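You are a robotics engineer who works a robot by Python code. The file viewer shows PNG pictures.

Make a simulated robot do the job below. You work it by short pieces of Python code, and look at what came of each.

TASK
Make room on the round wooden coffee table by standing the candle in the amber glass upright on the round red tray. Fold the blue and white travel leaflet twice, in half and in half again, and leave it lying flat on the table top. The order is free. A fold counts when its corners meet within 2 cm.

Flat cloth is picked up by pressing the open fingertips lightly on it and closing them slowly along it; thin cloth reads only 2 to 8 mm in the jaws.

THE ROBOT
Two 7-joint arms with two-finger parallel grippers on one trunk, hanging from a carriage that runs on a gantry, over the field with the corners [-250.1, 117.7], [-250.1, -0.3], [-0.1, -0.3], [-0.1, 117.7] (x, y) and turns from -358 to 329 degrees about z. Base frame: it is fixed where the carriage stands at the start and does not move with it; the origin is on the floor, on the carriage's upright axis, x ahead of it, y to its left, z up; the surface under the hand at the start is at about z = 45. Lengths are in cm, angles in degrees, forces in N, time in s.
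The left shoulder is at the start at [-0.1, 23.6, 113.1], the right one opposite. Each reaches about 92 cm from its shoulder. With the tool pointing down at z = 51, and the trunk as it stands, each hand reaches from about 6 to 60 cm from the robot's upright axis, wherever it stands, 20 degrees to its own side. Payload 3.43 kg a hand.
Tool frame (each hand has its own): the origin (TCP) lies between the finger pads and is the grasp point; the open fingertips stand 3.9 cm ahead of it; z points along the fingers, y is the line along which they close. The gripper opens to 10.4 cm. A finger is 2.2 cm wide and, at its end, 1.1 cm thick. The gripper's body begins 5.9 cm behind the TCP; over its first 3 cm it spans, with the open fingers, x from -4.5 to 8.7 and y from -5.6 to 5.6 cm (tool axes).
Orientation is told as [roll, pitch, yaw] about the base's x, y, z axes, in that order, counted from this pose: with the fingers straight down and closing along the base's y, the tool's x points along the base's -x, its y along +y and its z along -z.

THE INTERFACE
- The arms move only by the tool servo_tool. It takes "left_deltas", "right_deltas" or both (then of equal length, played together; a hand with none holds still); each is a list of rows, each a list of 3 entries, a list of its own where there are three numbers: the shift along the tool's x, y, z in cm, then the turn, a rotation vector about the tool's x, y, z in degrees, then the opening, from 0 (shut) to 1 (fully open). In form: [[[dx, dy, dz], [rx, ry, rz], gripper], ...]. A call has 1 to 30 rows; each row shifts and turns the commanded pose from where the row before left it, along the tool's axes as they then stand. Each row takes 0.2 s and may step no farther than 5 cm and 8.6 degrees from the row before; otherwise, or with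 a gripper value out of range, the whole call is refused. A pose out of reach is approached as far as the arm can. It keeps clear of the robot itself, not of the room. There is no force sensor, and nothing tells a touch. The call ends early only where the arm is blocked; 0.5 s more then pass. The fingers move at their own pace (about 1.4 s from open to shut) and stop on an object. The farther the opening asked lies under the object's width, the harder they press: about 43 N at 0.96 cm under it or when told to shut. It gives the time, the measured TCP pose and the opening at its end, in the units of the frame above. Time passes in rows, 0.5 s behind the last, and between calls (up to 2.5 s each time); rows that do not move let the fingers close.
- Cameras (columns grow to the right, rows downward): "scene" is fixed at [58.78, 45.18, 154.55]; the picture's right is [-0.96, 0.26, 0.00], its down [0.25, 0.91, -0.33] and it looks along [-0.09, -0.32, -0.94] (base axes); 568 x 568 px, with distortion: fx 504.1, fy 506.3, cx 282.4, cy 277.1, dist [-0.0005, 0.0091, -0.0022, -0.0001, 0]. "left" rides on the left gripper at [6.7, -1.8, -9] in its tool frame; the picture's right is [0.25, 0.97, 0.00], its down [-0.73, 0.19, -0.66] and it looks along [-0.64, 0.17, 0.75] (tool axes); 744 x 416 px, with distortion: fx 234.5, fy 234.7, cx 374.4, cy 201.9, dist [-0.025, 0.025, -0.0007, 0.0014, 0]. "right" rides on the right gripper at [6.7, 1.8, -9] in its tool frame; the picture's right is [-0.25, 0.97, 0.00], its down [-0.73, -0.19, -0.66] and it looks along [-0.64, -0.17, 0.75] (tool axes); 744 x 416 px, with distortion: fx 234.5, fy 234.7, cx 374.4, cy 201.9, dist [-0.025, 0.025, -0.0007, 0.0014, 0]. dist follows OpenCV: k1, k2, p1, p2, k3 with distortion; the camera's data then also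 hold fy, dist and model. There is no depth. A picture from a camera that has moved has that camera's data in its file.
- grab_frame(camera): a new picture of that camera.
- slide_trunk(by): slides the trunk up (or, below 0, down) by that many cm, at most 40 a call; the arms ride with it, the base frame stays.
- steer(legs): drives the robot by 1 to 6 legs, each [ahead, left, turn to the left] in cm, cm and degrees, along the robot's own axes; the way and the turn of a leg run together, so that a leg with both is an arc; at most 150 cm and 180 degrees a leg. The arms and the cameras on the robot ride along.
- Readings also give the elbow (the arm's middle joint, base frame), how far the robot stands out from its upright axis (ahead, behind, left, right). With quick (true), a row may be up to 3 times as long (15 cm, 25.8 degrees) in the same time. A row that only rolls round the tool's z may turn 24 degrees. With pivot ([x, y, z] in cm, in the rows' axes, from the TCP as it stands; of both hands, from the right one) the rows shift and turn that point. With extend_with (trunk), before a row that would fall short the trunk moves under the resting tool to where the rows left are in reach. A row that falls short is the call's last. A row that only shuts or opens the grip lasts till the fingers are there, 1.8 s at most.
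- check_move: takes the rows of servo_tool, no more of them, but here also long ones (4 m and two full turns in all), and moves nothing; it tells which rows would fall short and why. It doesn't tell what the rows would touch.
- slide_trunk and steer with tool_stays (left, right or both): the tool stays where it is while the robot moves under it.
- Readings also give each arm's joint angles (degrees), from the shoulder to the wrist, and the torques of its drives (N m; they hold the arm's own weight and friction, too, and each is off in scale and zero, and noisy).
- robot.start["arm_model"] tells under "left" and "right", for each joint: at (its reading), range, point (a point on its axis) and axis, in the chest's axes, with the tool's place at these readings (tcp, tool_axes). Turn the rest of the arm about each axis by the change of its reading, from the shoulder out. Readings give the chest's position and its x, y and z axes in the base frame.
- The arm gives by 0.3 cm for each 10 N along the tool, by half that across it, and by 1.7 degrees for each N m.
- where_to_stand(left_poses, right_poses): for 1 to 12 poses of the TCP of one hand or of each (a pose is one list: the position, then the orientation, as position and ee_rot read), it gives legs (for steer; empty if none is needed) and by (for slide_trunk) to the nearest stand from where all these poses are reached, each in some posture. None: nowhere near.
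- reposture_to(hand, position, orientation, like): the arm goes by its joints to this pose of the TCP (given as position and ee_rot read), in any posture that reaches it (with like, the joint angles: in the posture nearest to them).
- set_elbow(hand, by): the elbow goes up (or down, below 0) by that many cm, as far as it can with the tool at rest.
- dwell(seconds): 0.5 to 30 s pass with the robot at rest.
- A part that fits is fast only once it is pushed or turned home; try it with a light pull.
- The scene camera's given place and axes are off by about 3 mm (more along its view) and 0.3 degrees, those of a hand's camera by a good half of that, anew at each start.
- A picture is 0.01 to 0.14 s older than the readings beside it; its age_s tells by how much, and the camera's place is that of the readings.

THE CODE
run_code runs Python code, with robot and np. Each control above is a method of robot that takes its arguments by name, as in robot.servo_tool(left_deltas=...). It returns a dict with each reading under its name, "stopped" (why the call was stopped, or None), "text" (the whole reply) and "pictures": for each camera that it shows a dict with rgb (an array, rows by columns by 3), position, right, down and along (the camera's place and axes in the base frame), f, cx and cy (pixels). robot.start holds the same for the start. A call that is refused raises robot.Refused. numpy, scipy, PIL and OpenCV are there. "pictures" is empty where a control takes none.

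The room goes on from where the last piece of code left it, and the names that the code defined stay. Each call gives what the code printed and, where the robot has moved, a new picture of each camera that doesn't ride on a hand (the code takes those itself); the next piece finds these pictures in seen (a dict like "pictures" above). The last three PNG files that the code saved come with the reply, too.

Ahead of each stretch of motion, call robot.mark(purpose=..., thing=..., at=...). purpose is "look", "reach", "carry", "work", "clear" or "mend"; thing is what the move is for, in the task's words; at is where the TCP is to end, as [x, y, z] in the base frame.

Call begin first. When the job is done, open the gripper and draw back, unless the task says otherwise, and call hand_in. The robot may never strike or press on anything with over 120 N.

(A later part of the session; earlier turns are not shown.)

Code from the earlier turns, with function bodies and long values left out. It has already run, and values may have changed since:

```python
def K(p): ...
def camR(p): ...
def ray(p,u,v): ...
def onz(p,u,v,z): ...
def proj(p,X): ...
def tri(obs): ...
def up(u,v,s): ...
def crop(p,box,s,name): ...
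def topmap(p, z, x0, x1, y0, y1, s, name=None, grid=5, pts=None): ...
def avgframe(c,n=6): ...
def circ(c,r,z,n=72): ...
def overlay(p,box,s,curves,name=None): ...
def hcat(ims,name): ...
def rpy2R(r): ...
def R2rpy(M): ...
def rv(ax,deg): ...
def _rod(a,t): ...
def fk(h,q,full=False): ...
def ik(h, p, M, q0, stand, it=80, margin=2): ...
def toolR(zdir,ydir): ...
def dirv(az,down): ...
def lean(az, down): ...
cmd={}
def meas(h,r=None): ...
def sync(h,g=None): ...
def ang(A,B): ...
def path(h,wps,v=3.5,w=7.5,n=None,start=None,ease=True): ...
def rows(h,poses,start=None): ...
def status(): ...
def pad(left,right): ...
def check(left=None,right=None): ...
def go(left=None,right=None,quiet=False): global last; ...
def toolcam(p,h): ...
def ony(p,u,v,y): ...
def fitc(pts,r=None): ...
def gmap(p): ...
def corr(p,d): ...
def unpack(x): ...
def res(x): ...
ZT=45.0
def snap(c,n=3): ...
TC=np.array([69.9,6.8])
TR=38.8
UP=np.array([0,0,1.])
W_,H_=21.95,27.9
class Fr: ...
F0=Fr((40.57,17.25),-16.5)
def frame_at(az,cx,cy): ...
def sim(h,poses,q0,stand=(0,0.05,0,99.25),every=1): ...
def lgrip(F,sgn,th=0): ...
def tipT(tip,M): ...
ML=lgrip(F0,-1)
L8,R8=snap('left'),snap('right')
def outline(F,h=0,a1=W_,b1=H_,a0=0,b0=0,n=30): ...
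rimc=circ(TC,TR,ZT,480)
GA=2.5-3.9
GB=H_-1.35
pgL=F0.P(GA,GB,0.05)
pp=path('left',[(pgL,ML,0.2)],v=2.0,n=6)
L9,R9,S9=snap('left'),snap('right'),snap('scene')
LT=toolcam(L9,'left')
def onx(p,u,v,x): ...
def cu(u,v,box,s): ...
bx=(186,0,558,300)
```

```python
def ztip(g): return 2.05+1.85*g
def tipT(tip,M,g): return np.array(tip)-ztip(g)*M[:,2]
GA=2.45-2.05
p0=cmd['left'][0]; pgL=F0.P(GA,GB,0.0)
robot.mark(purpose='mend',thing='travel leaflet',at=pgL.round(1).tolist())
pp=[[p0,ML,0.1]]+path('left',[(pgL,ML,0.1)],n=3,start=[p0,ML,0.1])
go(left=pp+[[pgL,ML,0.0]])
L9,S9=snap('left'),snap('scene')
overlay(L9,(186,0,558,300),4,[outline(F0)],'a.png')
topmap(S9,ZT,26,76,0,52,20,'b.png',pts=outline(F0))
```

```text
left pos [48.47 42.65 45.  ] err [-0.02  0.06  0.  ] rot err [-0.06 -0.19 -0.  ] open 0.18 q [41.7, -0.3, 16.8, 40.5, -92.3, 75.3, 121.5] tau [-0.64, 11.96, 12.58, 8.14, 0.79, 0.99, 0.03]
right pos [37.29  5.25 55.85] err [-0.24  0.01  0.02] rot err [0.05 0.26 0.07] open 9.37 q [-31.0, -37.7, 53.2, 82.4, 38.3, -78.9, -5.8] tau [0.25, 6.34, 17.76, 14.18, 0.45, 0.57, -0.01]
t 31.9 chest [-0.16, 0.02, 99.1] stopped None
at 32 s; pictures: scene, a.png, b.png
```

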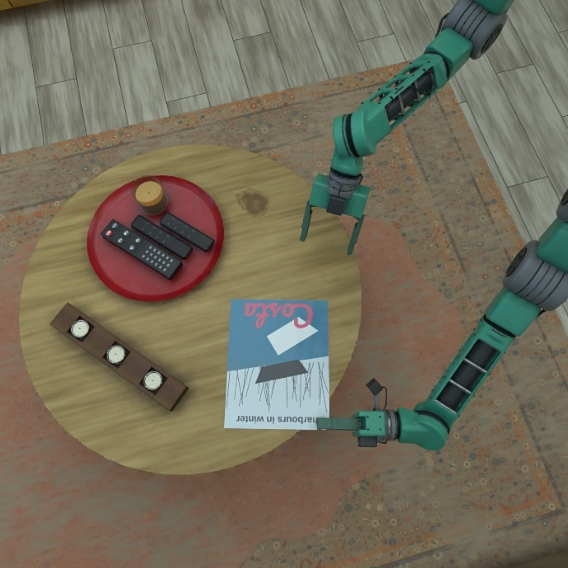

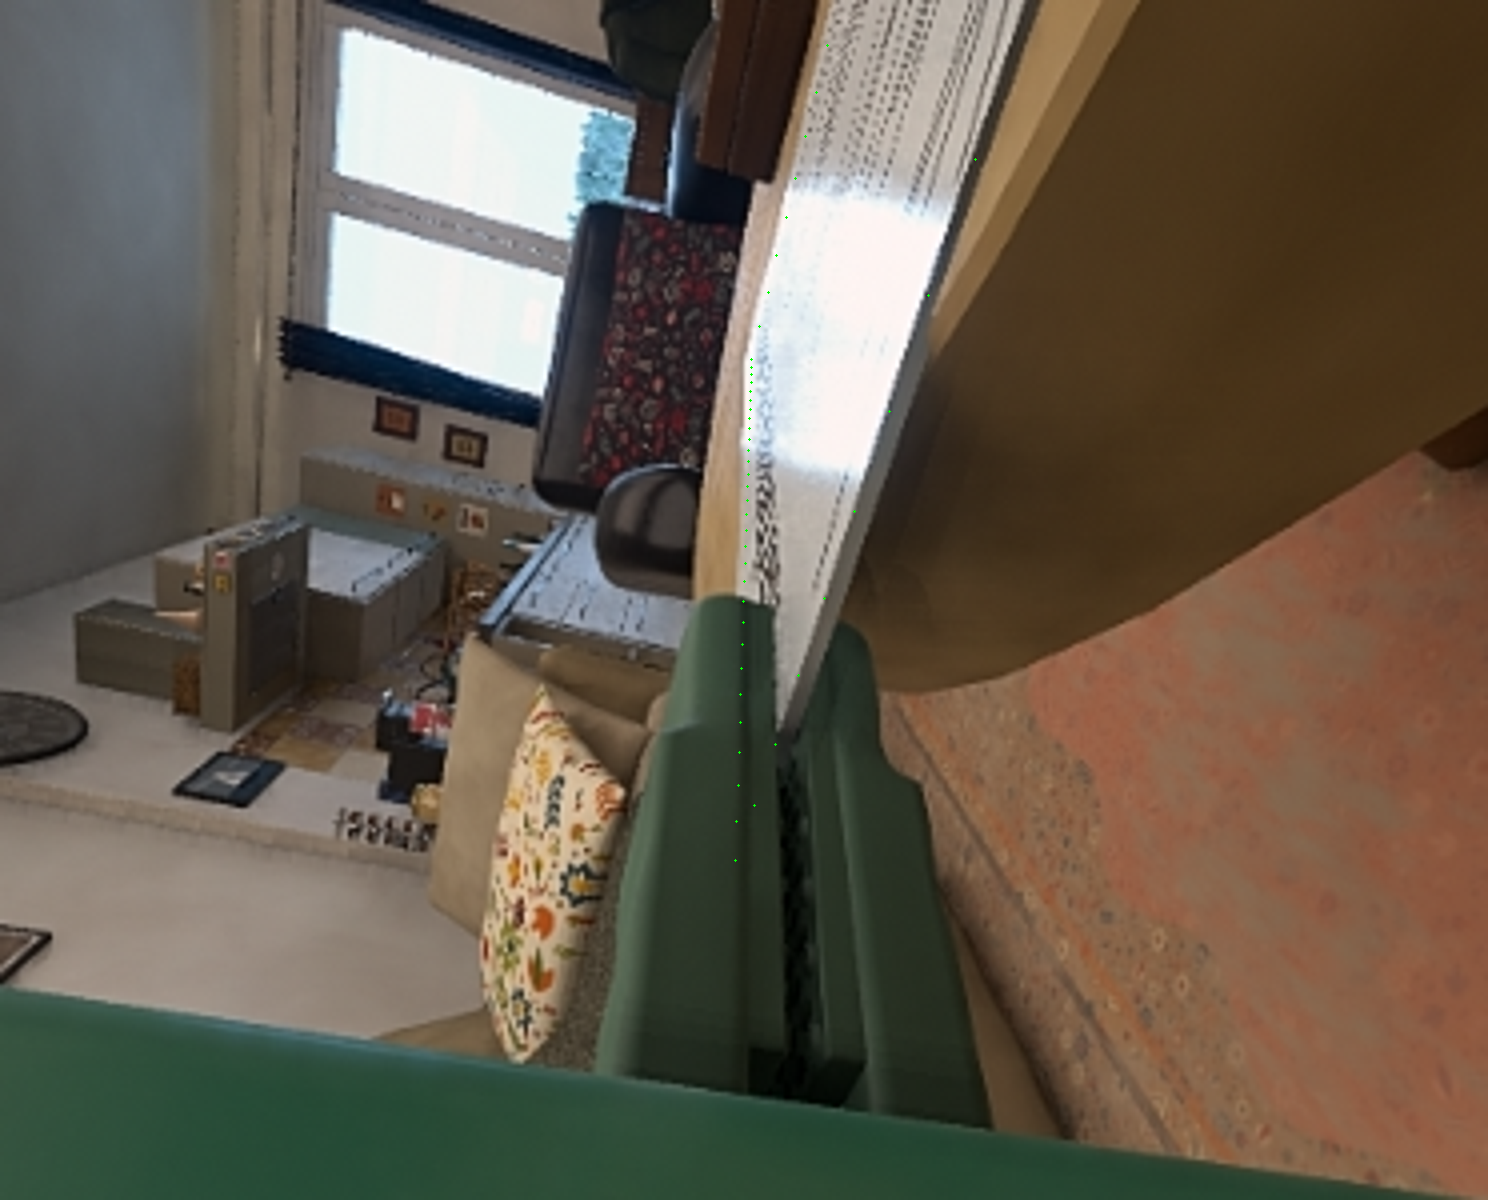

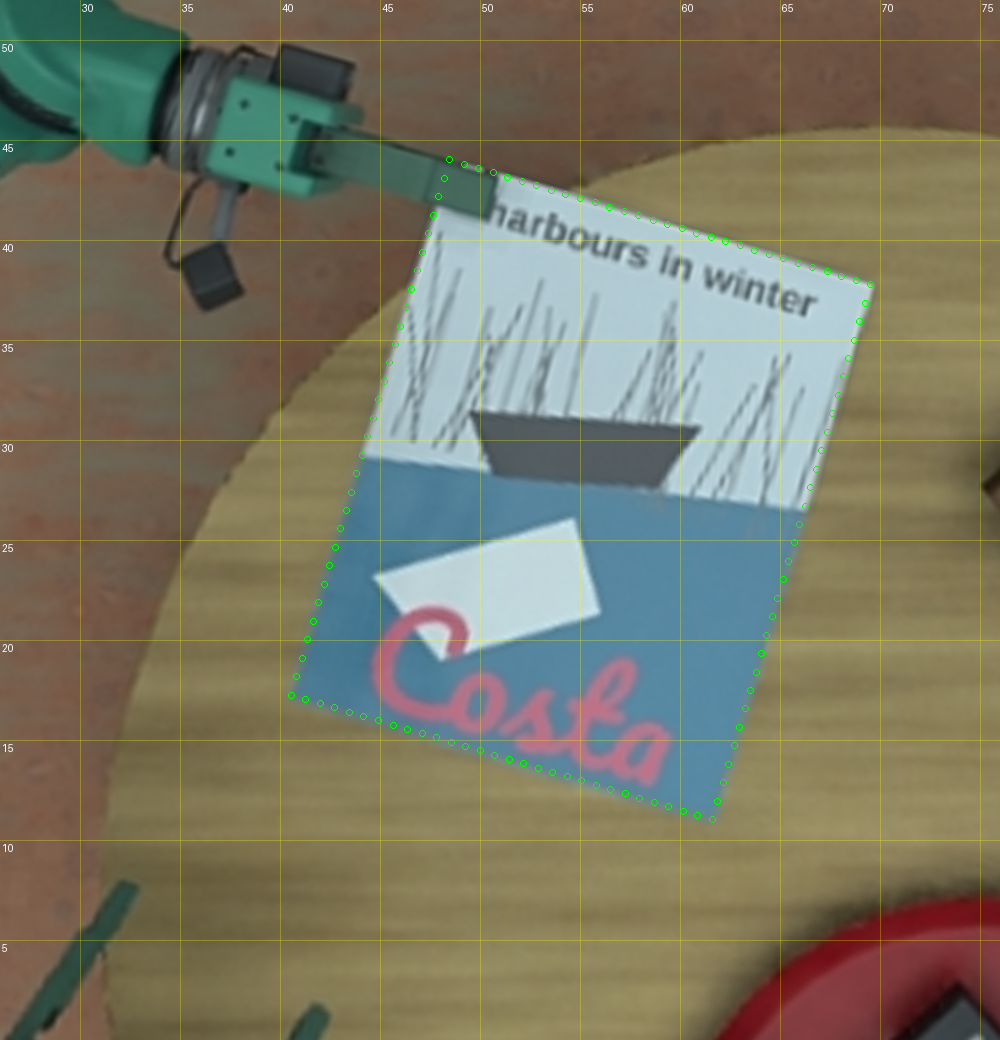

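```python
TR=39.0
F1=frame_at(-33,40.5,14.2); print(F1.A,F1.P(0,H_),F1.P(W_,0),F1.P(W_,H_))
ML1=lgrip(F1,-1); pL1=F1.P(GA,GB,0.1)
mid=(pgL+pL1)/2; rad=np.r_[mid[:2]-TC,0]; rad/=np.linalg.norm(rad)
pp=path('left',[(mid+0.4*rad,lgrip(Fr((0,0),-24.7),-1),0),(pL1,ML1,0)],n=12)
print([round(np.hypot(*((p+M@[1.1,0,2.05])[:2]-TC))-TR,2) for p,M,g in pp])
check(left=pp)
robot.mark(purpose='work',thing='travel leaflet',at=pL1.round(1).tolist())
go(left=pp)
L10,S10,R10=snap('left'),snap('scene'),snap('right')
overlay(R10,(0,0,744,416),2,[outline(F1)],'a.png')
topmap(S10,ZT,20,70,-2,50,20,'b.png',pts=outline(F1))
```

```text
[28.2  16.95 45.  ] [43.4  40.35 45.  ] [46.61  4.99 45.  ] [61.8  28.39 45.  ]
[np.float64(0.48), np.float64(0.55), np.float64(0.63), np.float64(0.69), np.float64(0.74), np.float64(0.78), np.float64(0.8), np.float64(0.79), np.float64(0.77), np.float64(0.73), np.float64(0.69), np.float64(0.68)]
every row is in reach
left pos [43.05 39.11 45.14] err [0.05 0.11 0.04] rot err [ 0.05  0.08 -0.2 ] open 0.18 q [47.2, -2.5, 17.5, 43.0, -114.9, 98.2, 117.6] tau [-0.27, 11.88, 11.95, 7.65, 0.89, 1.12, -0.04]
right pos [37.3   5.26 55.74] err [-0.23  0.02 -0.09] rot err [0.05 0.26 0.07] open 9.37 q [-31.0, -37.7, 53.2, 82.4, 38.3, -78.9, -5.8] tau [0.03, 6.05, 17.88, 13.59, 0.37, 0.75, 0.01]
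t 34.7 chest [-0.18, 0.01, 99.1] stopped None
at 35 s; pictures: scene, a.png, b.png
```

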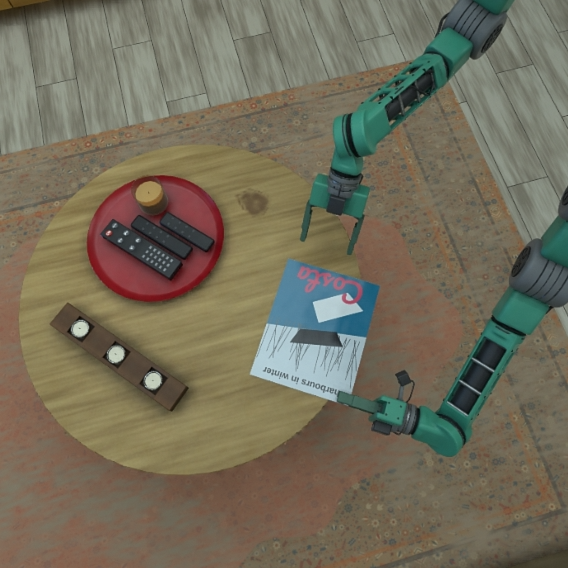

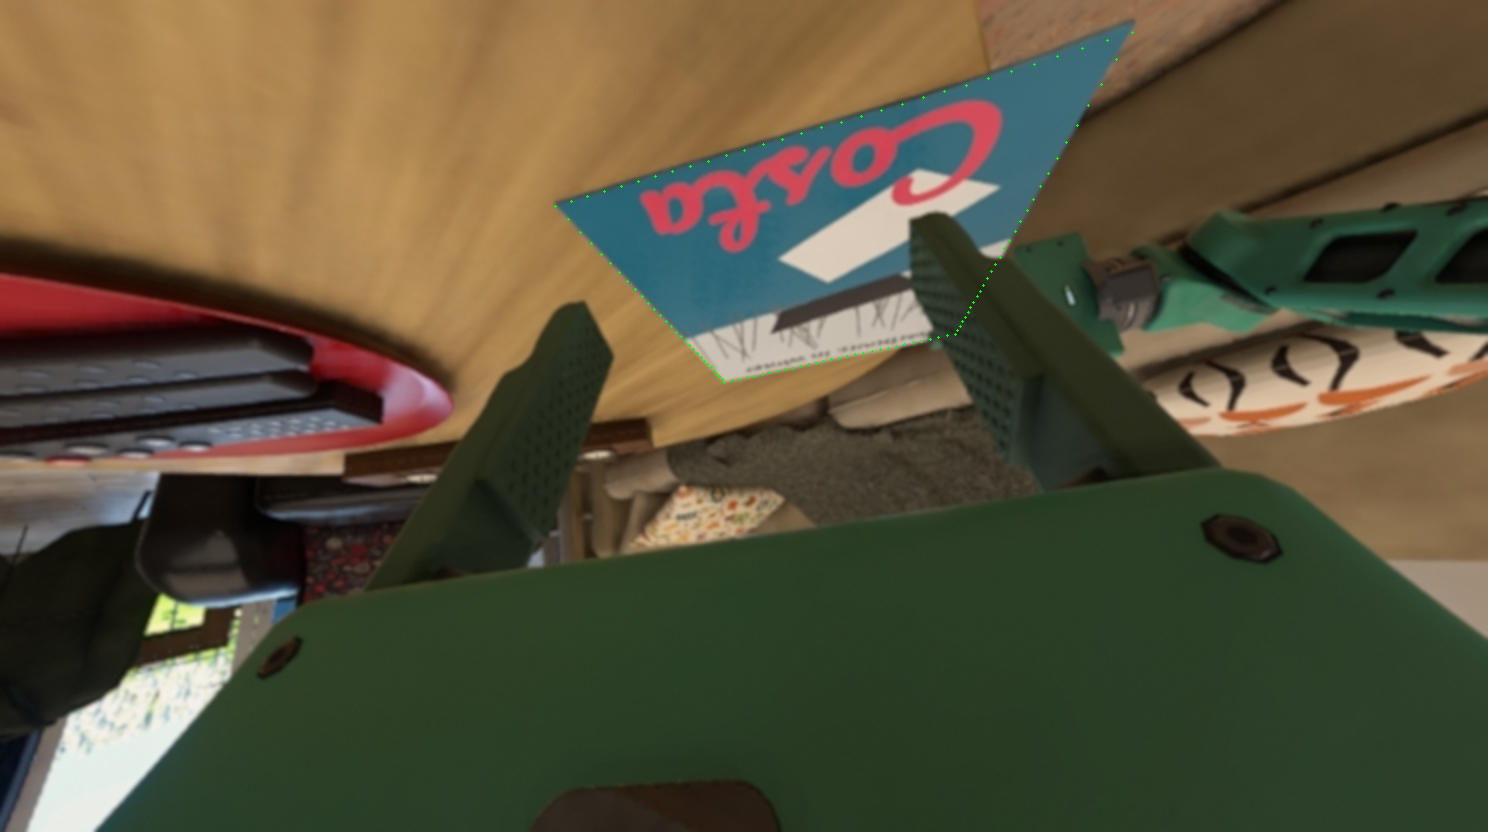

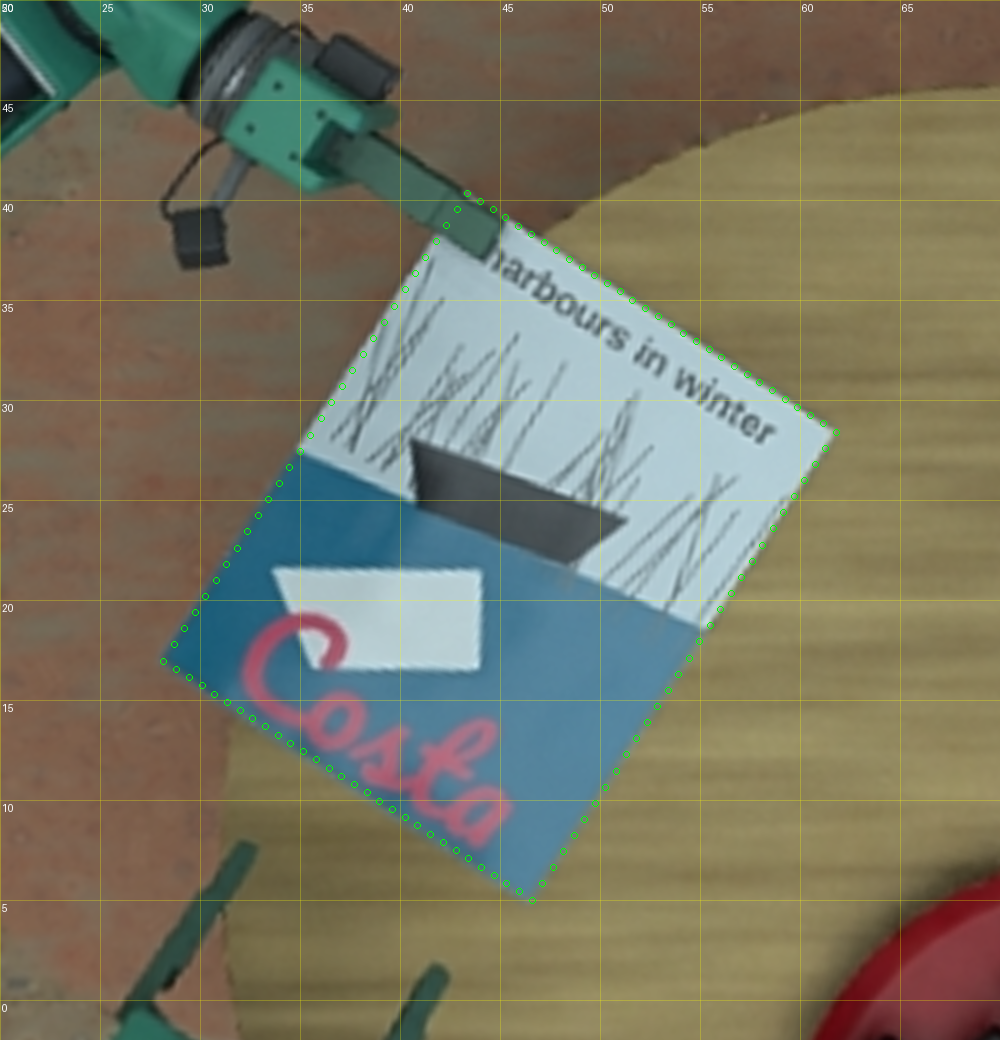

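```python
def lowpt(h='right',g=1.0):
    p,M=meas(h); c=[p+M@[x,y,ztip(g)] for x in(-1.1,1.1) for y in(-(5.2*g+.5),5.2*g+.5)]; return np.array(c)
Mpin=lean(F1.az+90,55)
pin=tipT(F1.P(13.8,1.6,-0.05)-1.1*Mpin[:,0],Mpin,1.0)
robot.mark(purpose='reach',thing='travel leaflet',at=pin.round(1).tolist())
pp=path('right',[(pin+1.5*UP,Mpin,1.0)],v=2.5)
pp=pp[:-1]+path('right',[(pin+1.5*UP,Mpin,1.0),(pin,Mpin,1.0)],n=5,start=pp[-2])
print([round(p[0][2],2) for p in pp])
go(right=pp); print(lowpt())
R11,L11=snap('right'),snap('left')
overlay(R11,(0,0,744,416),2,[outline(F1,0.1)],'a.png')
overlay(L11,(0,0,744,416),2,[outline(F1,0.1)],'b.png')
```

```text
[np.float64(55.06), np.float64(53.72), np.float64(52.38), np.float64(51.04), np.float64(50.81), np.float64(50.34), np.float64(49.79), np.float64(49.17), np.float64(48.78)]
left pos [43.1  39.08 45.13] err [0.1  0.08 0.03] rot err [ 0.   0.  -0.2] open 0.18 q [47.2, -2.4, 17.4, 42.9, -114.8, 98.2, 117.5] tau [-0.43, 11.11, 11.92, 7.68, 0.89, 1.12, 0.01]
right pos [39.73  9.69 48.91] err [-0.19  0.04  0.13] rot err [ 0.21 -0.04 -0.04] open 10.32 q [-34.6, -24.4, 45.6, 68.1, 33.4, -67.1, -8.6] tau [-0.19, 6.04, 13.83, 9.79, -0.01, 0.13, -0.08]
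t 36.9 chest [-0.14, 0.0, 99.11] stopped None
[[46.22  9.22 46.35]
 [36.66 15.44 46.37]
 [45.24  7.72 45.08]
 [35.68 13.93 45.1 ]]
at 37 s; pictures: scene, a.png, b.png
```

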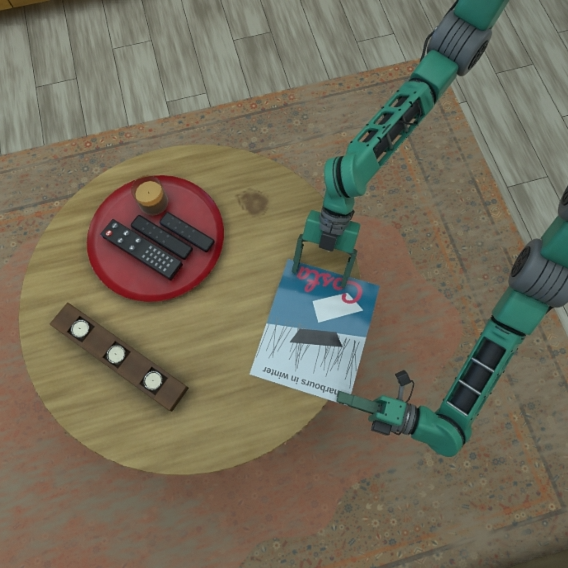

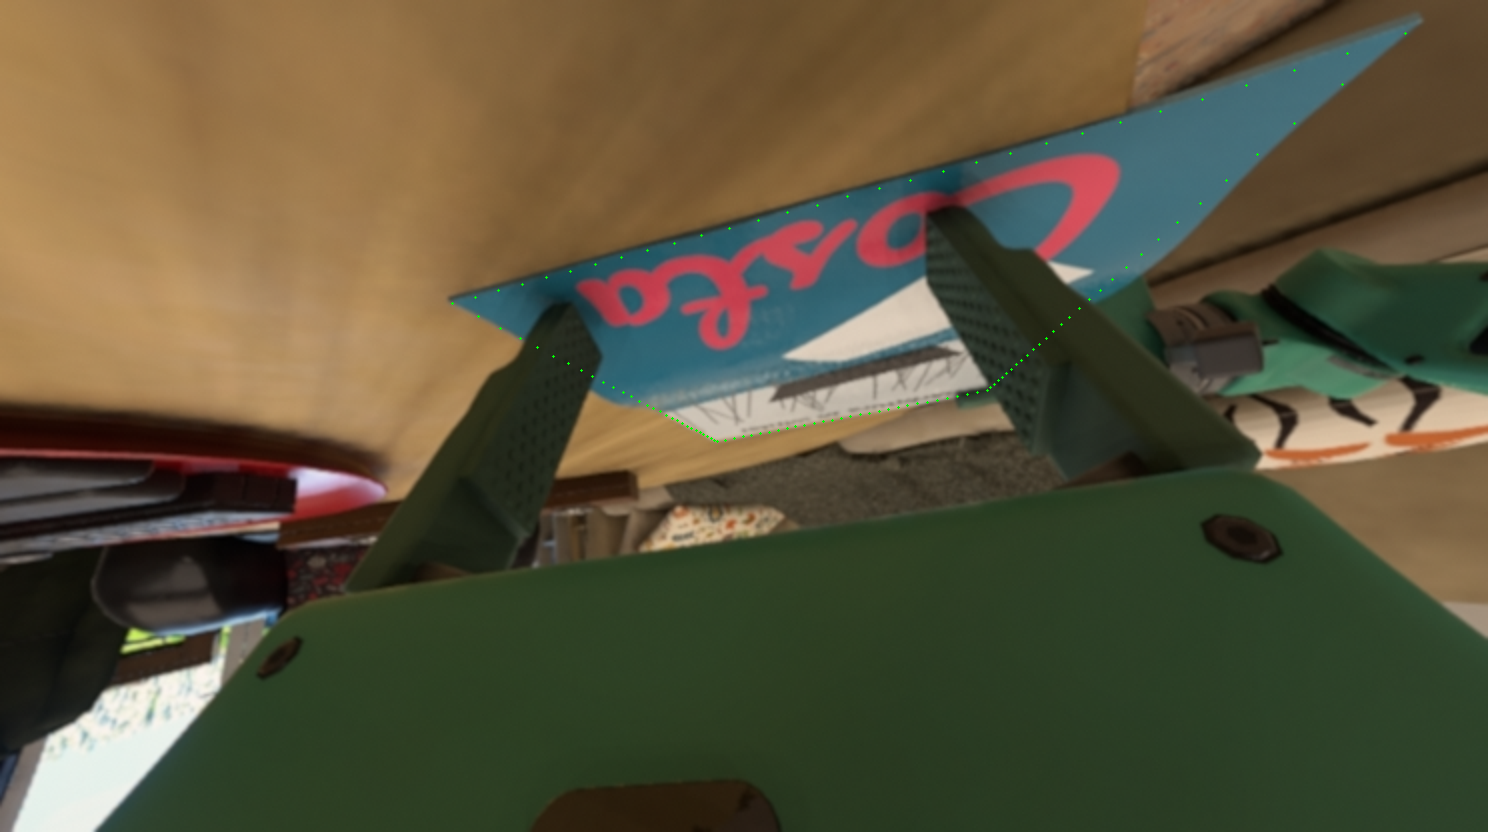

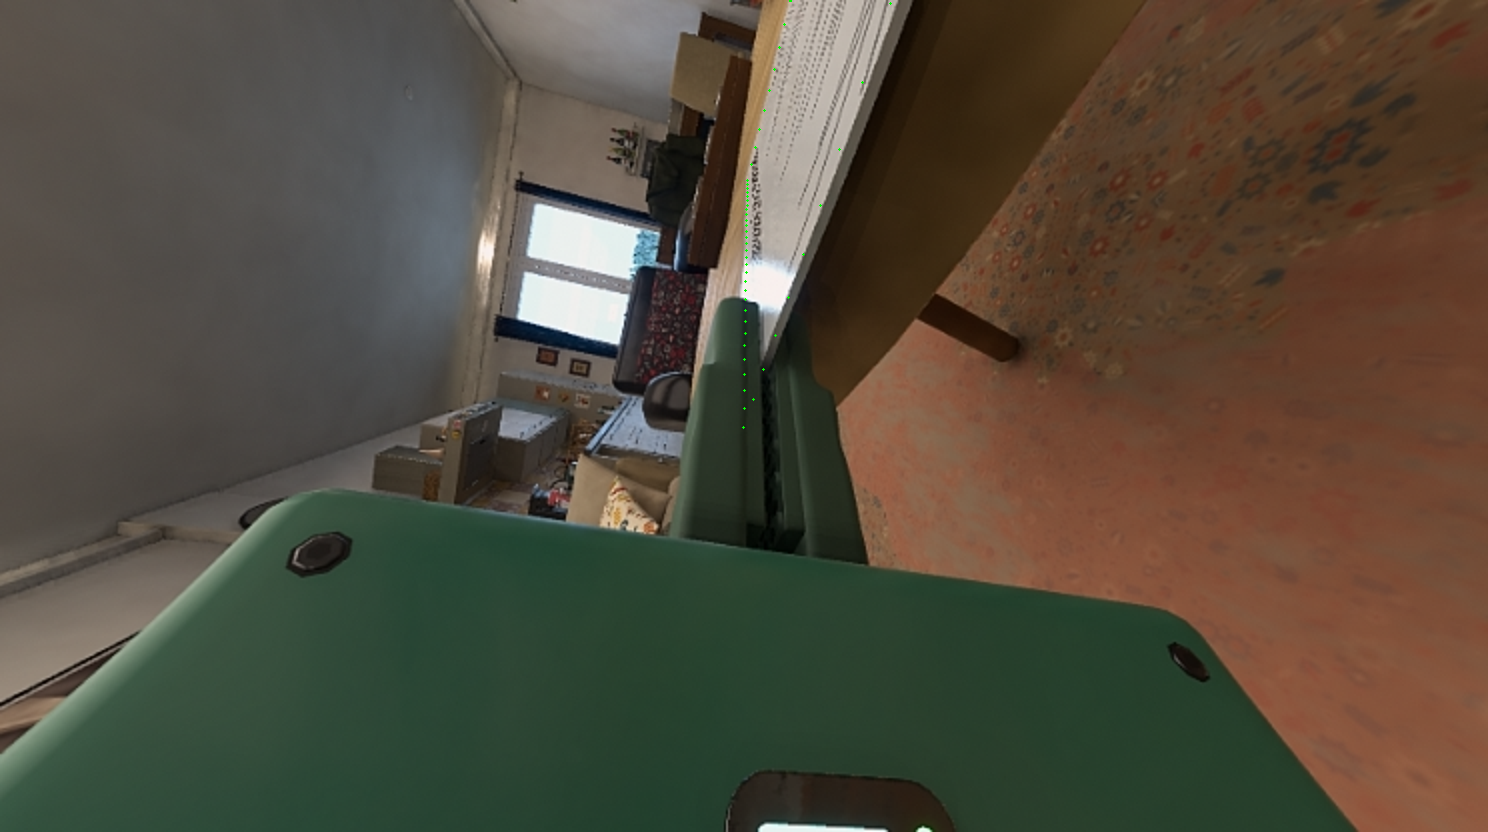

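```python
def arcG(th,s0,s1,ext,mix=0.5):
    u=(np.arange(200)+.5)/200; a=np.radians(th)*(mix*u+(1-mix)*(1-np.cos(np.pi*u))/2); Lg=s1-s0
    t=np.radians(th); return s0+Lg*np.cos(a).mean()+ext*np.cos(t), Lg*np.sin(a).mean()+ext*np.sin(t)
def foldpose(th):
    s0=np.interp(th,[0,90,180],[15,11,9]); b,h=arcG(th,s0,GB-1.1,1.1); return [F1.P(GA,b,h+0.1),lgrip(F1,-1,th),0.0]
for th in range(0,181,15): print(th,F1.loc(foldpose(th)[0]))
ths=[3,9,16,23,30,37.5,45,52.5,60,67.5,75,82.5,90,96,100]
pp=[foldpose(t) for t in ths]
check(left=pp+[foldpose(t) for t in np.arange(108,181,8)])
robot.mark(purpose='work',thing='travel leaflet',at=F1.P(GA,1.35,1.6).round(1).tolist())
go(left=pp)
def look(tag=None,F=None,box=(210,210,430,430)):
    global Ls,Rs,Ss
    Ls,Rs,Ss=snap('left'),snap('right'),snap('scene'); cv=[outline(F,0.1)] if F else []
    overlay(Rs,(0,0,744,330),2,cv,'a.png'); overlay(Ls,(0,0,744,330),2,cv,'b.png'); overlay(Ss,box,5,cv,'c.png')
look(F=F1)
```

```text
0 [ 0.4  26.55  0.1 ]
15 [ 0.4  26.38  1.83]
30 [ 0.4  25.84  3.66]
45 [ 0.4  24.92  5.49]
60 [ 0.4  23.61  7.25]
75 [ 0.4  21.95  8.83]
90 [ 0.4  19.97 10.17]
105 [ 0.4  17.9  10.96]
120 [ 0.4  15.74 11.37]
135 [ 0.4  13.57 11.38]
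150 [ 0.4  11.49 11.01]
165 [ 0.4   9.58 10.3 ]
180 [0.4  7.9  9.28]
every row is in reach
left pos [38.72 32.39 55.76] err [0.05 0.06 0.02] rot err [-0.15 -0.23 -0.12] open 0.18 q [44.4, -30.1, 23.1, 82.6, -114.4, 93.1, 37.3] tau [-0.53, 5.66, 10.43, 9.23, 1.12, 0.91, -0.05]
right pos [39.74  9.69 48.91] err [-0.18  0.04  0.13] rot err [ 0.21 -0.04 -0.04] open 10.32 q [-34.6, -24.4, 45.5, 68.1, 33.5, -66.9, -8.7] tau [-0.28, 6.73, 14.19, 9.37, -0.15, 0.0, 0.04]
t 40.2 chest [-0.14, 0.01, 99.1] stopped None
at 40 s; pictures: scene, a.png, b.png, c.png
```

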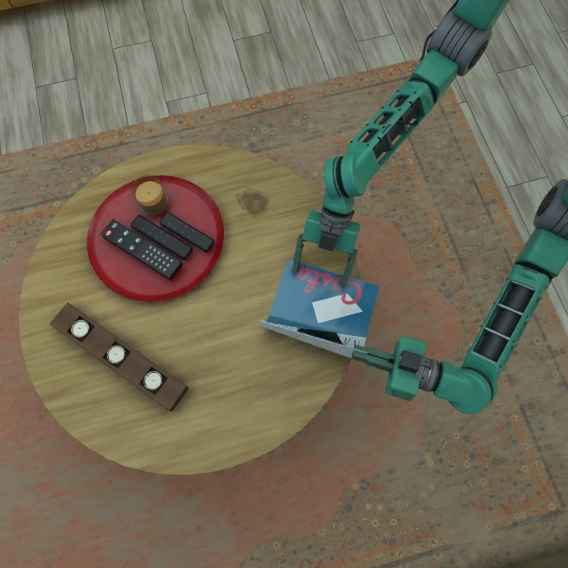

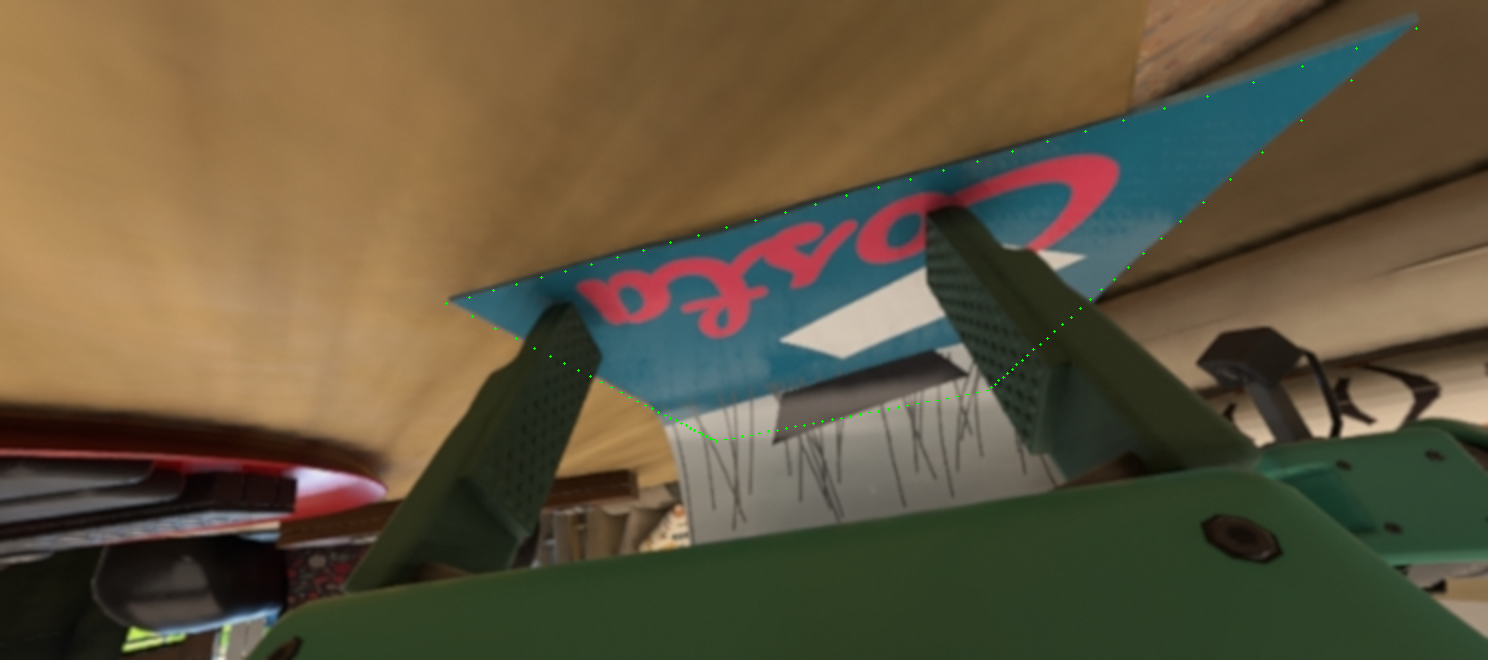

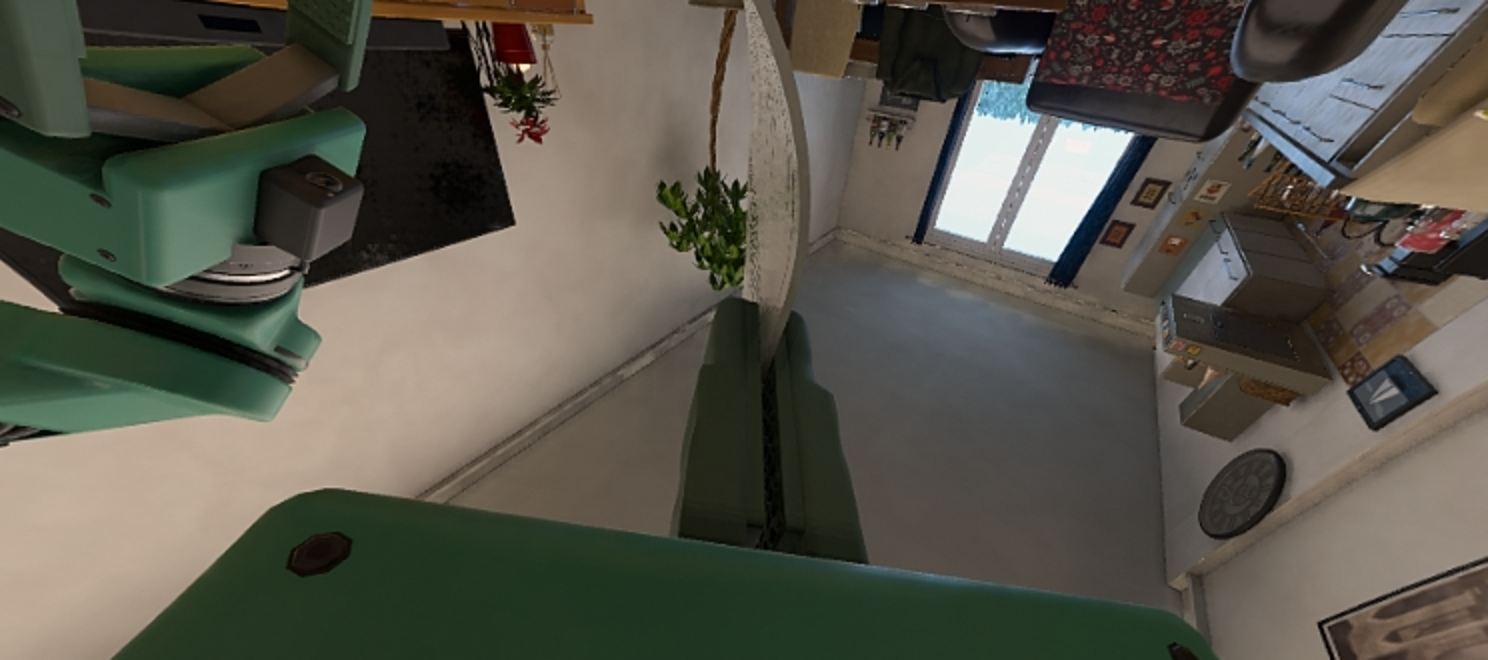

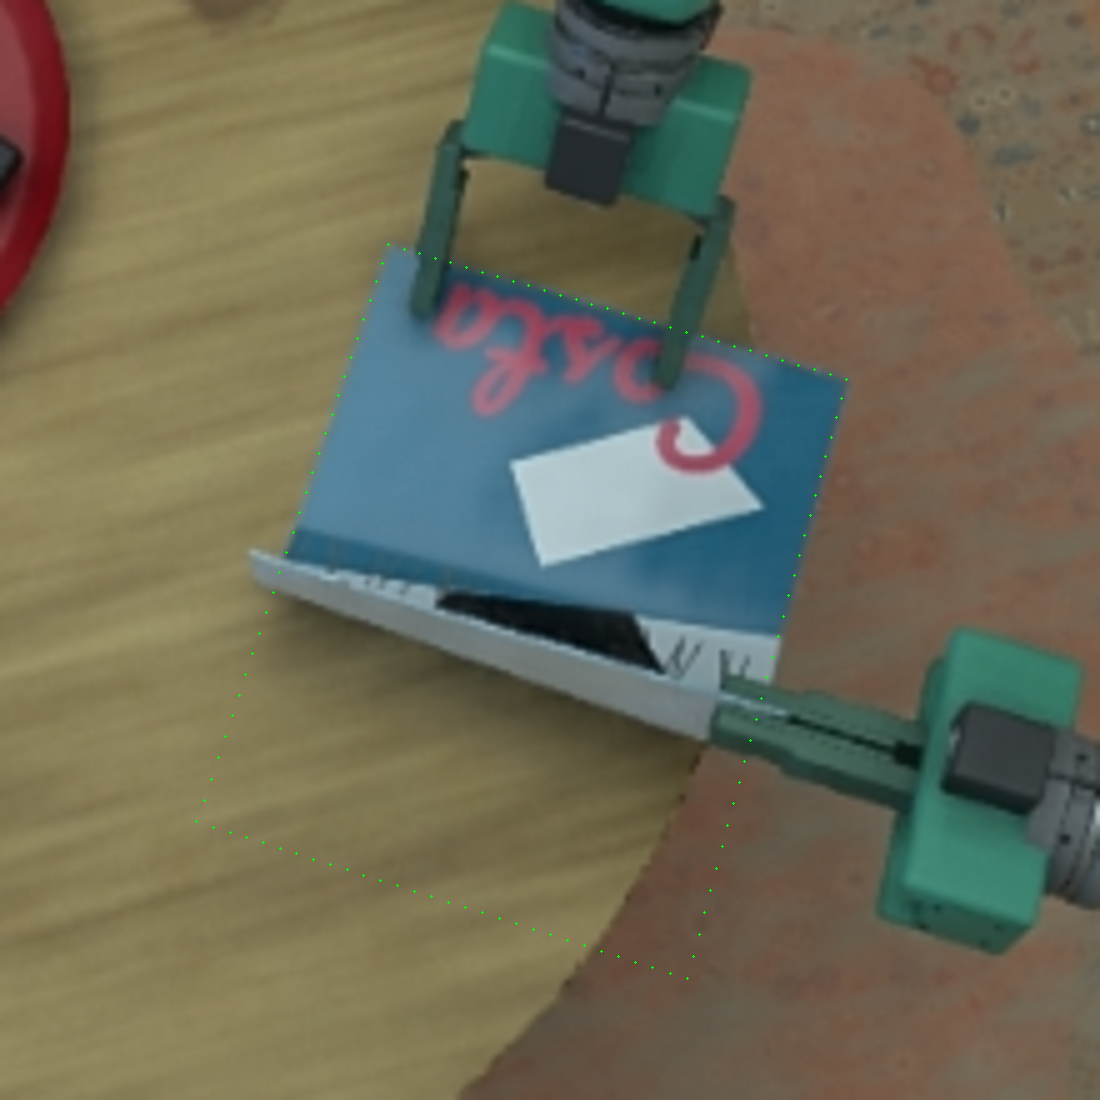

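```python
from scipy.optimize import minimize
def elastica(Lg,th,gb,gh,Lf=25.45,n=40,a0=None):
    ds=Lf/n; t=np.radians(th); tb,thh=gb-1.1*np.cos(t),gh-1.1*np.sin(t); B=Lg**3
    def pos(a): return np.cumsum(np.cos(a))*ds,np.cumsum(np.sin(a))*ds
    Tm=np.tril(np.ones((n,n)))
    def E(a):
        d=np.diff(np.r_[a,t]); w=np.ones(n); w[-1]=2; x,z=pos(a)
        g=np.zeros(n); k=B*w*d/ds; g-=k; g[1:]+=k[:-1]
        return (.5*B*np.sum(w*d*d)/ds+ds*z.sum())/100,(g+ds*ds*np.cos(a)*np.arange(n,0,-1))/100
    cons=[{'type':'eq','fun':lambda a:np.array([pos(a)[0][-1]-tb,pos(a)[1][-1]-thh]),'jac':lambda a:np.array([-np.sin(a)*ds,np.cos(a)*ds])},
          {'type':'ineq','fun':lambda a:pos(a)[1][:-1],'jac':lambda a:(Tm*np.cos(a)*ds)[:-1]}]
    if a0 is None: a0=np.interp(np.arange(n)*ds,[0,9,18,Lf],[0,0,np.pi,t])
    s=minimize(E,a0,jac=True,constraints=cons,method='SLSQP',options=dict(maxiter=400,ftol=1e-11)); return s.fun*100,s.x,pos(s.x)
for Lg in(4.5,6.5,9):
  for th,gb,gh in[(180,1.9,6),(180,4.3,3.5),(195,4.3,3.5),(180,1.35,1.6),(195,1.35,1.6),(210,1.35,1.6),(195,1.35,4),(165,1.35,4)]:
    e0,a,(x,z)=elastica(Lg,th,gb,gh); e1_=elastica(Lg,th,gb+.1,gh,a0=a)[0]; e2_=elastica(Lg,th,gb,gh+.1,a0=a)[0]
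    Hh=(e1_-e0)/.1; N=25.45-(e2_-e0)/.1
    print(Lg,(th,gb,gh),'H/N %.2f N %.0f height %.1f nose %.1f'%(Hh/N,N,z.max(),x.max()))
```

```text
4.5 (180, 1.9, 6) H/N -0.13 N 23 height 6.0 nose 12.8
4.5 (180, 4.3, 3.5) H/N -0.05 N 27 height 4.4 nose 14.2
4.5 (195, 4.3, 3.5) H/N -0.07 N 25 height 4.8 nose 14.1
4.5 (180, 1.35, 1.6) H/N -0.01 N 26 height 4.0 nose 12.6
4.5 (195, 1.35, 1.6) H/N -0.04 N 25 height 4.3 nose 12.6
4.5 (210, 1.35, 1.6) H/N -0.06 N 24 height 4.7 nose 12.4
4.5 (195, 1.35, 4) H/N -0.10 N 23 height 5.2 nose 12.5
4.5 (165, 1.35, 4) H/N -0.05 N 26 height 4.4 nose 12.7
6.5 (180, 1.9, 6) H/N -0.08 N 32 height 6.4 nose 12.6
6.5 (180, 4.3, 3.5) H/N 0.03 N 42 height 4.8 nose 14.1
6.5 (195, 4.3, 3.5) H/N 0.01 N 38 height 5.3 nose 13.9
6.5 (180, 1.35, 1.6) H/N 0.10 N 40 height 4.6 nose 12.4
6.5 (195, 1.35, 1.6) H/N 0.07 N 37 height 5.0 nose 12.2
6.5 (210, 1.35, 1.6) H/N 0.04 N 33 height 5.4 nose 12.0
6.5 (195, 1.35, 4) H/N -0.03 N 32 height 5.9 nose 12.2
6.5 (165, 1.35, 4) H/N 0.02 N 40 height 4.9 nose 12.5
9 (180, 1.9, 6) H/N -0.01 N 56 height 6.6 nose 12.5
9 (180, 4.3, 3.5) H/N 0.11 N 81 height 5.0 nose 14.0
9 (195, 4.3, 3.5) H/N 0.10 N 69 height 5.5 nose 13.8
9 (180, 1.35, 1.6) H/N 0.21 N 75 height 4.9 nose 12.2
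9 (195, 1.35, 1.6) H/N 0.19 N 66 height 5.3 nose 12.1
9 (210, 1.35, 1.6) H/N 0.17 N 57 height 5.8 nose 11.8
9 (195, 1.35, 4) H/N 0.07 N 56 height 6.2 nose 12.1
9 (165, 1.35, 4) H/N 0.11 N 74 height 5.2 nose 12.4
at 40 s; pictures: none, as the robot has not moved
```

```python
def LP(th,b,h,a=None): return (F1.P(GA if a is None else a,b,h),lgrip(F1,-1,th),0.0)
pp=path('left',[LP(120,15.7,11.3),LP(140,12.6,10.8),LP(160,9.3,9.3),LP(175,6.5,7.0),LP(186,4.2,4.2)])
check(left=pp+[list(LP(186,1.35,1.6))])
go(left=pp); look(F=F1)
```

```text
every row is in reach
left pos [30.84 20.34 49.19] err [ 0.02  0.09 -0.01] rot err [-0.03  0.14 -0.19] open 0.18 q [32.9, -40.8, 10.6, 90.6, -101.3, 82.0, -61.2] tau [0.13, -0.09, 6.67, 8.43, 0.84, 1.08, -0.08]
right pos [39.74  9.7  48.91] err [-0.18  0.05  0.13] rot err [ 0.21 -0.04 -0.04] open 10.32 q [-34.6, -24.4, 45.5, 68.1, 33.5, -66.9, -8.7] tau [0.06, 5.62, 14.01, 9.67, -0.03, 0.02, 0.11]
t 43.5 chest [-0.14, 0.02, 99.1] stopped None
at 44 s; pictures: scene, a.png, b.png, c.png
```

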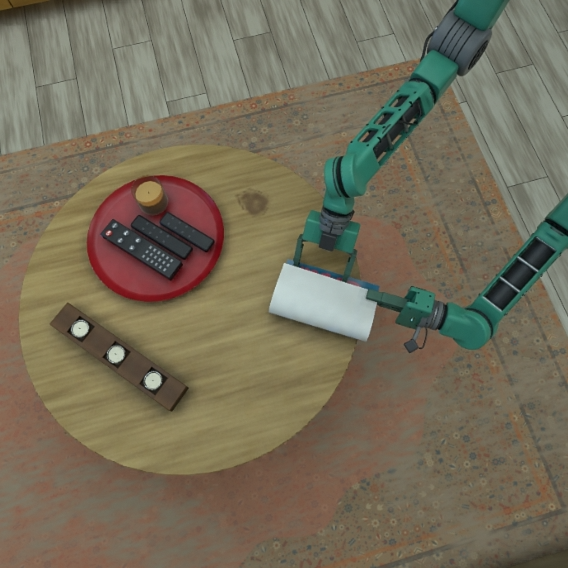

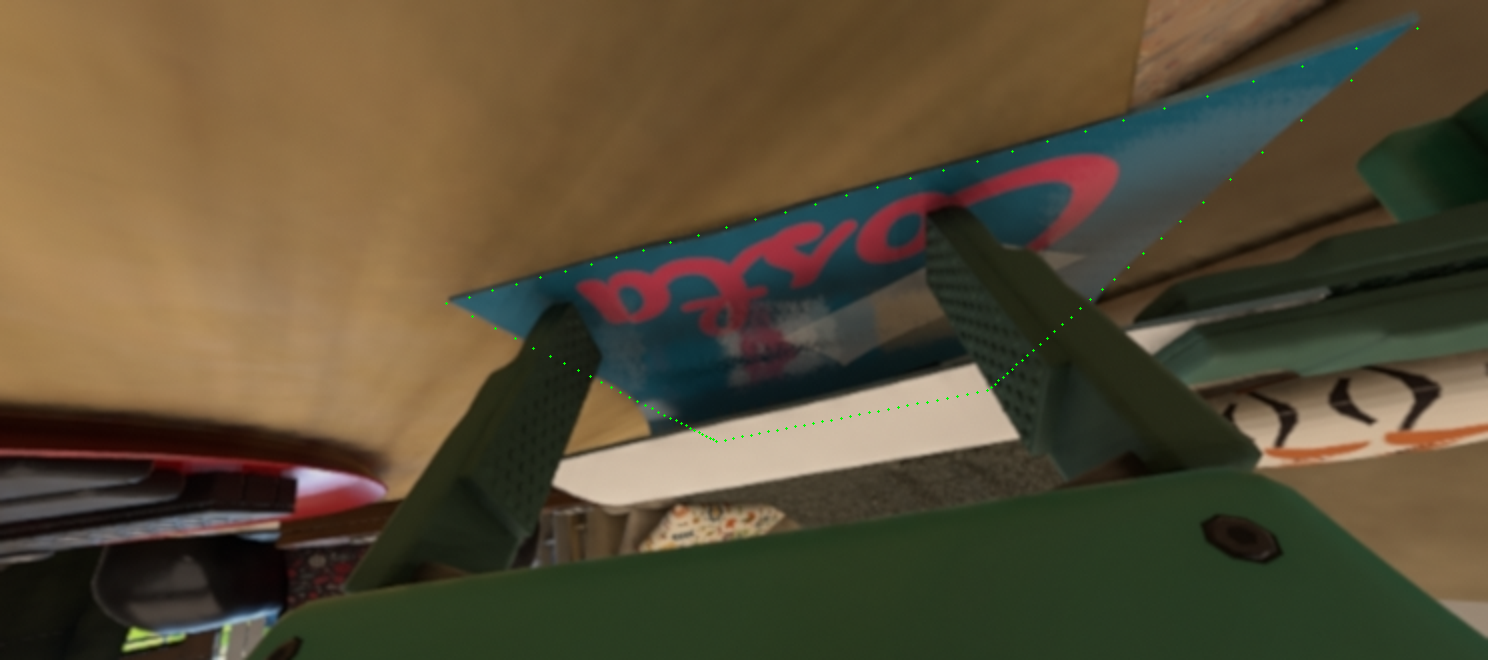

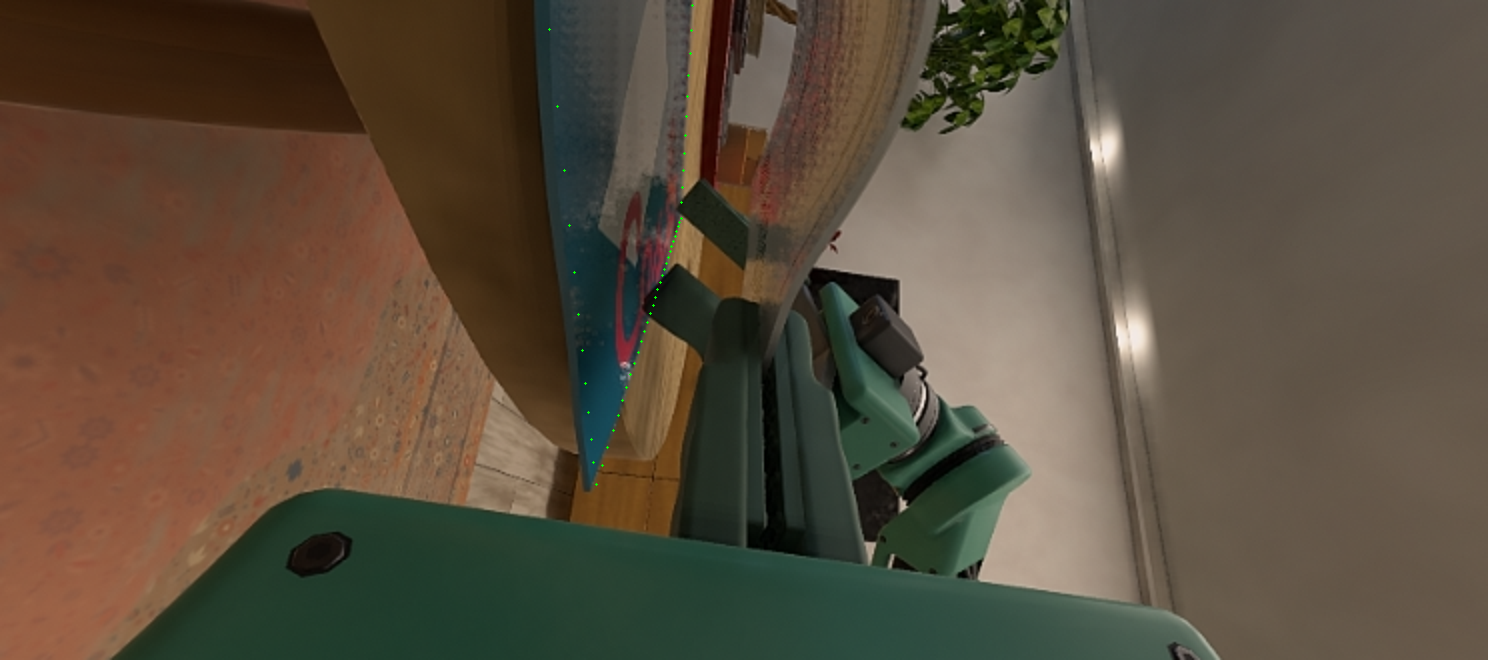

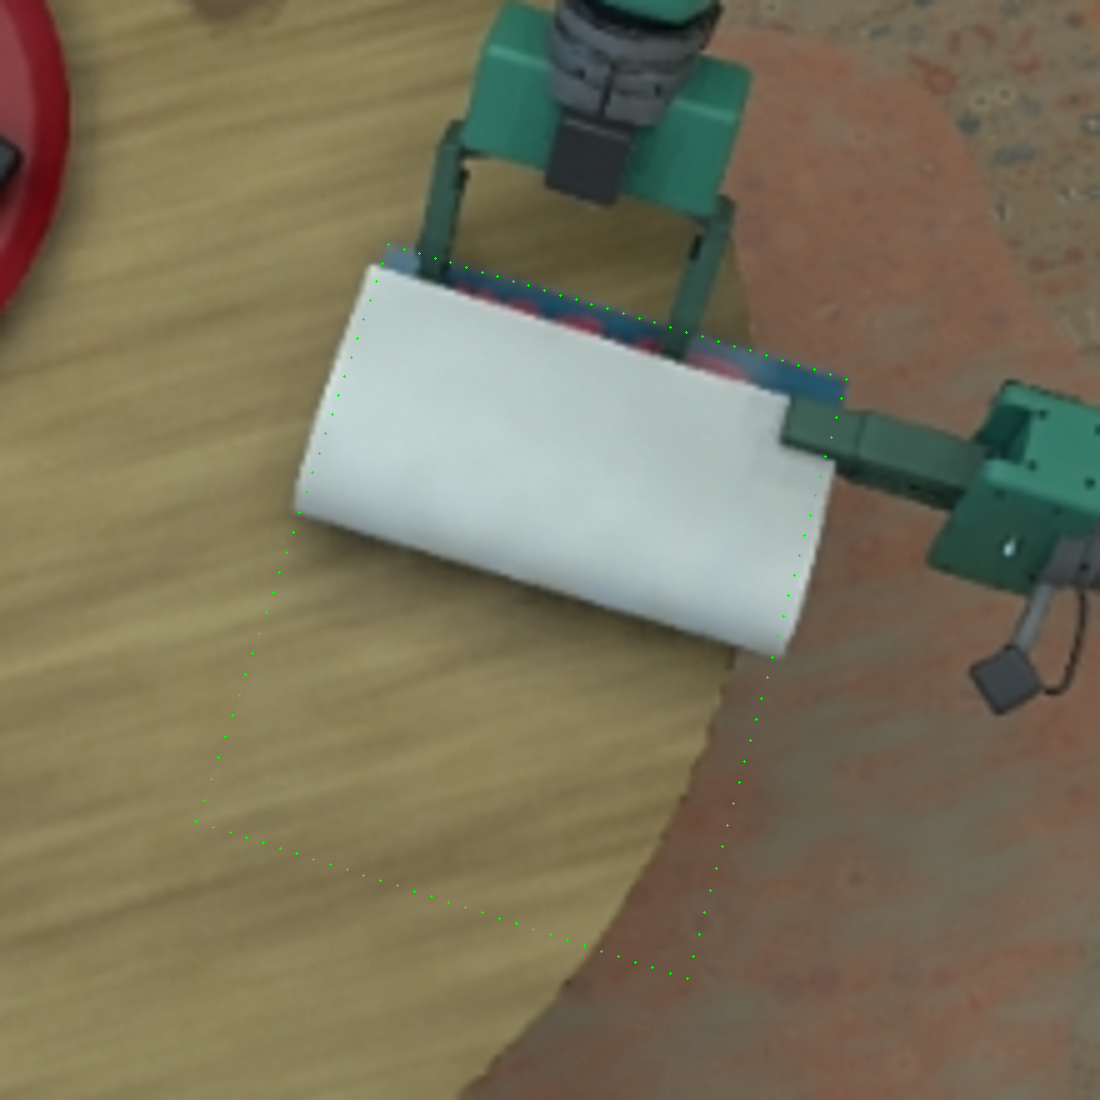

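```python
Mpr=lean(F1.az+90,80)
def RP(a,b,h,M=None,F=None):
    M=Mpr if M is None else M; F=F or F1
    return (tipT(F.P(a,b,h)-1.1*M[:,0],M,1.0),M,1.0)
p0=cmd['right'][0]
pr=path('right',[(p0+1.0*UP-0.4*F1.e2,Mpin,1.0),RP(13.2,-2.2,6.0,lean(F1.az+90,60)),RP(12.3,2.5,8.3,lean(F1.az+90,72)),RP(11.6,7.5,6.5)],v=2.6)
pl=[list(cmd['left'])]*5+path('left',[LP(184,1.35,1.5)],n=6)
print(len(pr),[F1.loc(p+M@[-1.1,0,3.9]).round(1).tolist() for p,M,g in pr])
check(left=pl,right=pr+[list(RP(11.6,13,0.3)),list(RP(16.5,13,0.3)),list(RP(8.5,13,0.3))])
robot.mark(purpose='work',thing='travel leaflet',at=RP(11.6,12.9,0.3)[0].round(1).tolist())
go(left=pl,right=pr); look(F=F1)
```

```text
10 [[13.8, 3.2, 1.8], [13.7, 2.1, 3.6], [13.4, 0.5, 5.7], [13.2, -0.3, 7.2], [13.0, 0.9, 8.2], [12.5, 3.3, 8.9], [12.2, 5.4, 8.9], [11.9, 7.4, 8.3], [11.7, 9.1, 7.3], [11.6, 9.7, 6.9]]
every row is in reach
left pos [29.13 18.02 46.69] err [-0.14  0.16  0.19] rot err [ 0.11  0.17 -0.09] open 0.18 q [27.8, -40.6, 8.4, 87.3, -94.6, 78.2, -64.6] tau [-0.5, -1.65, 5.65, 8.18, 0.71, 1.03, -0.06]
right pos [41.9  17.11 55.44] err [-0.33 -0.15 -0.09] rot err [ 0.08 -0.05 -0.2 ] open 10.32 q [-43.2, 5.7, 49.2, 40.4, 34.6, -103.1, 18.6] tau [-0.08, 14.19, 22.02, 13.24, 0.12, 0.2, -0.04]
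t 46.6 chest [-0.14, 0.04, 99.1] stopped None
at 47 s; pictures: scene, a.png, b.png, c.png
```

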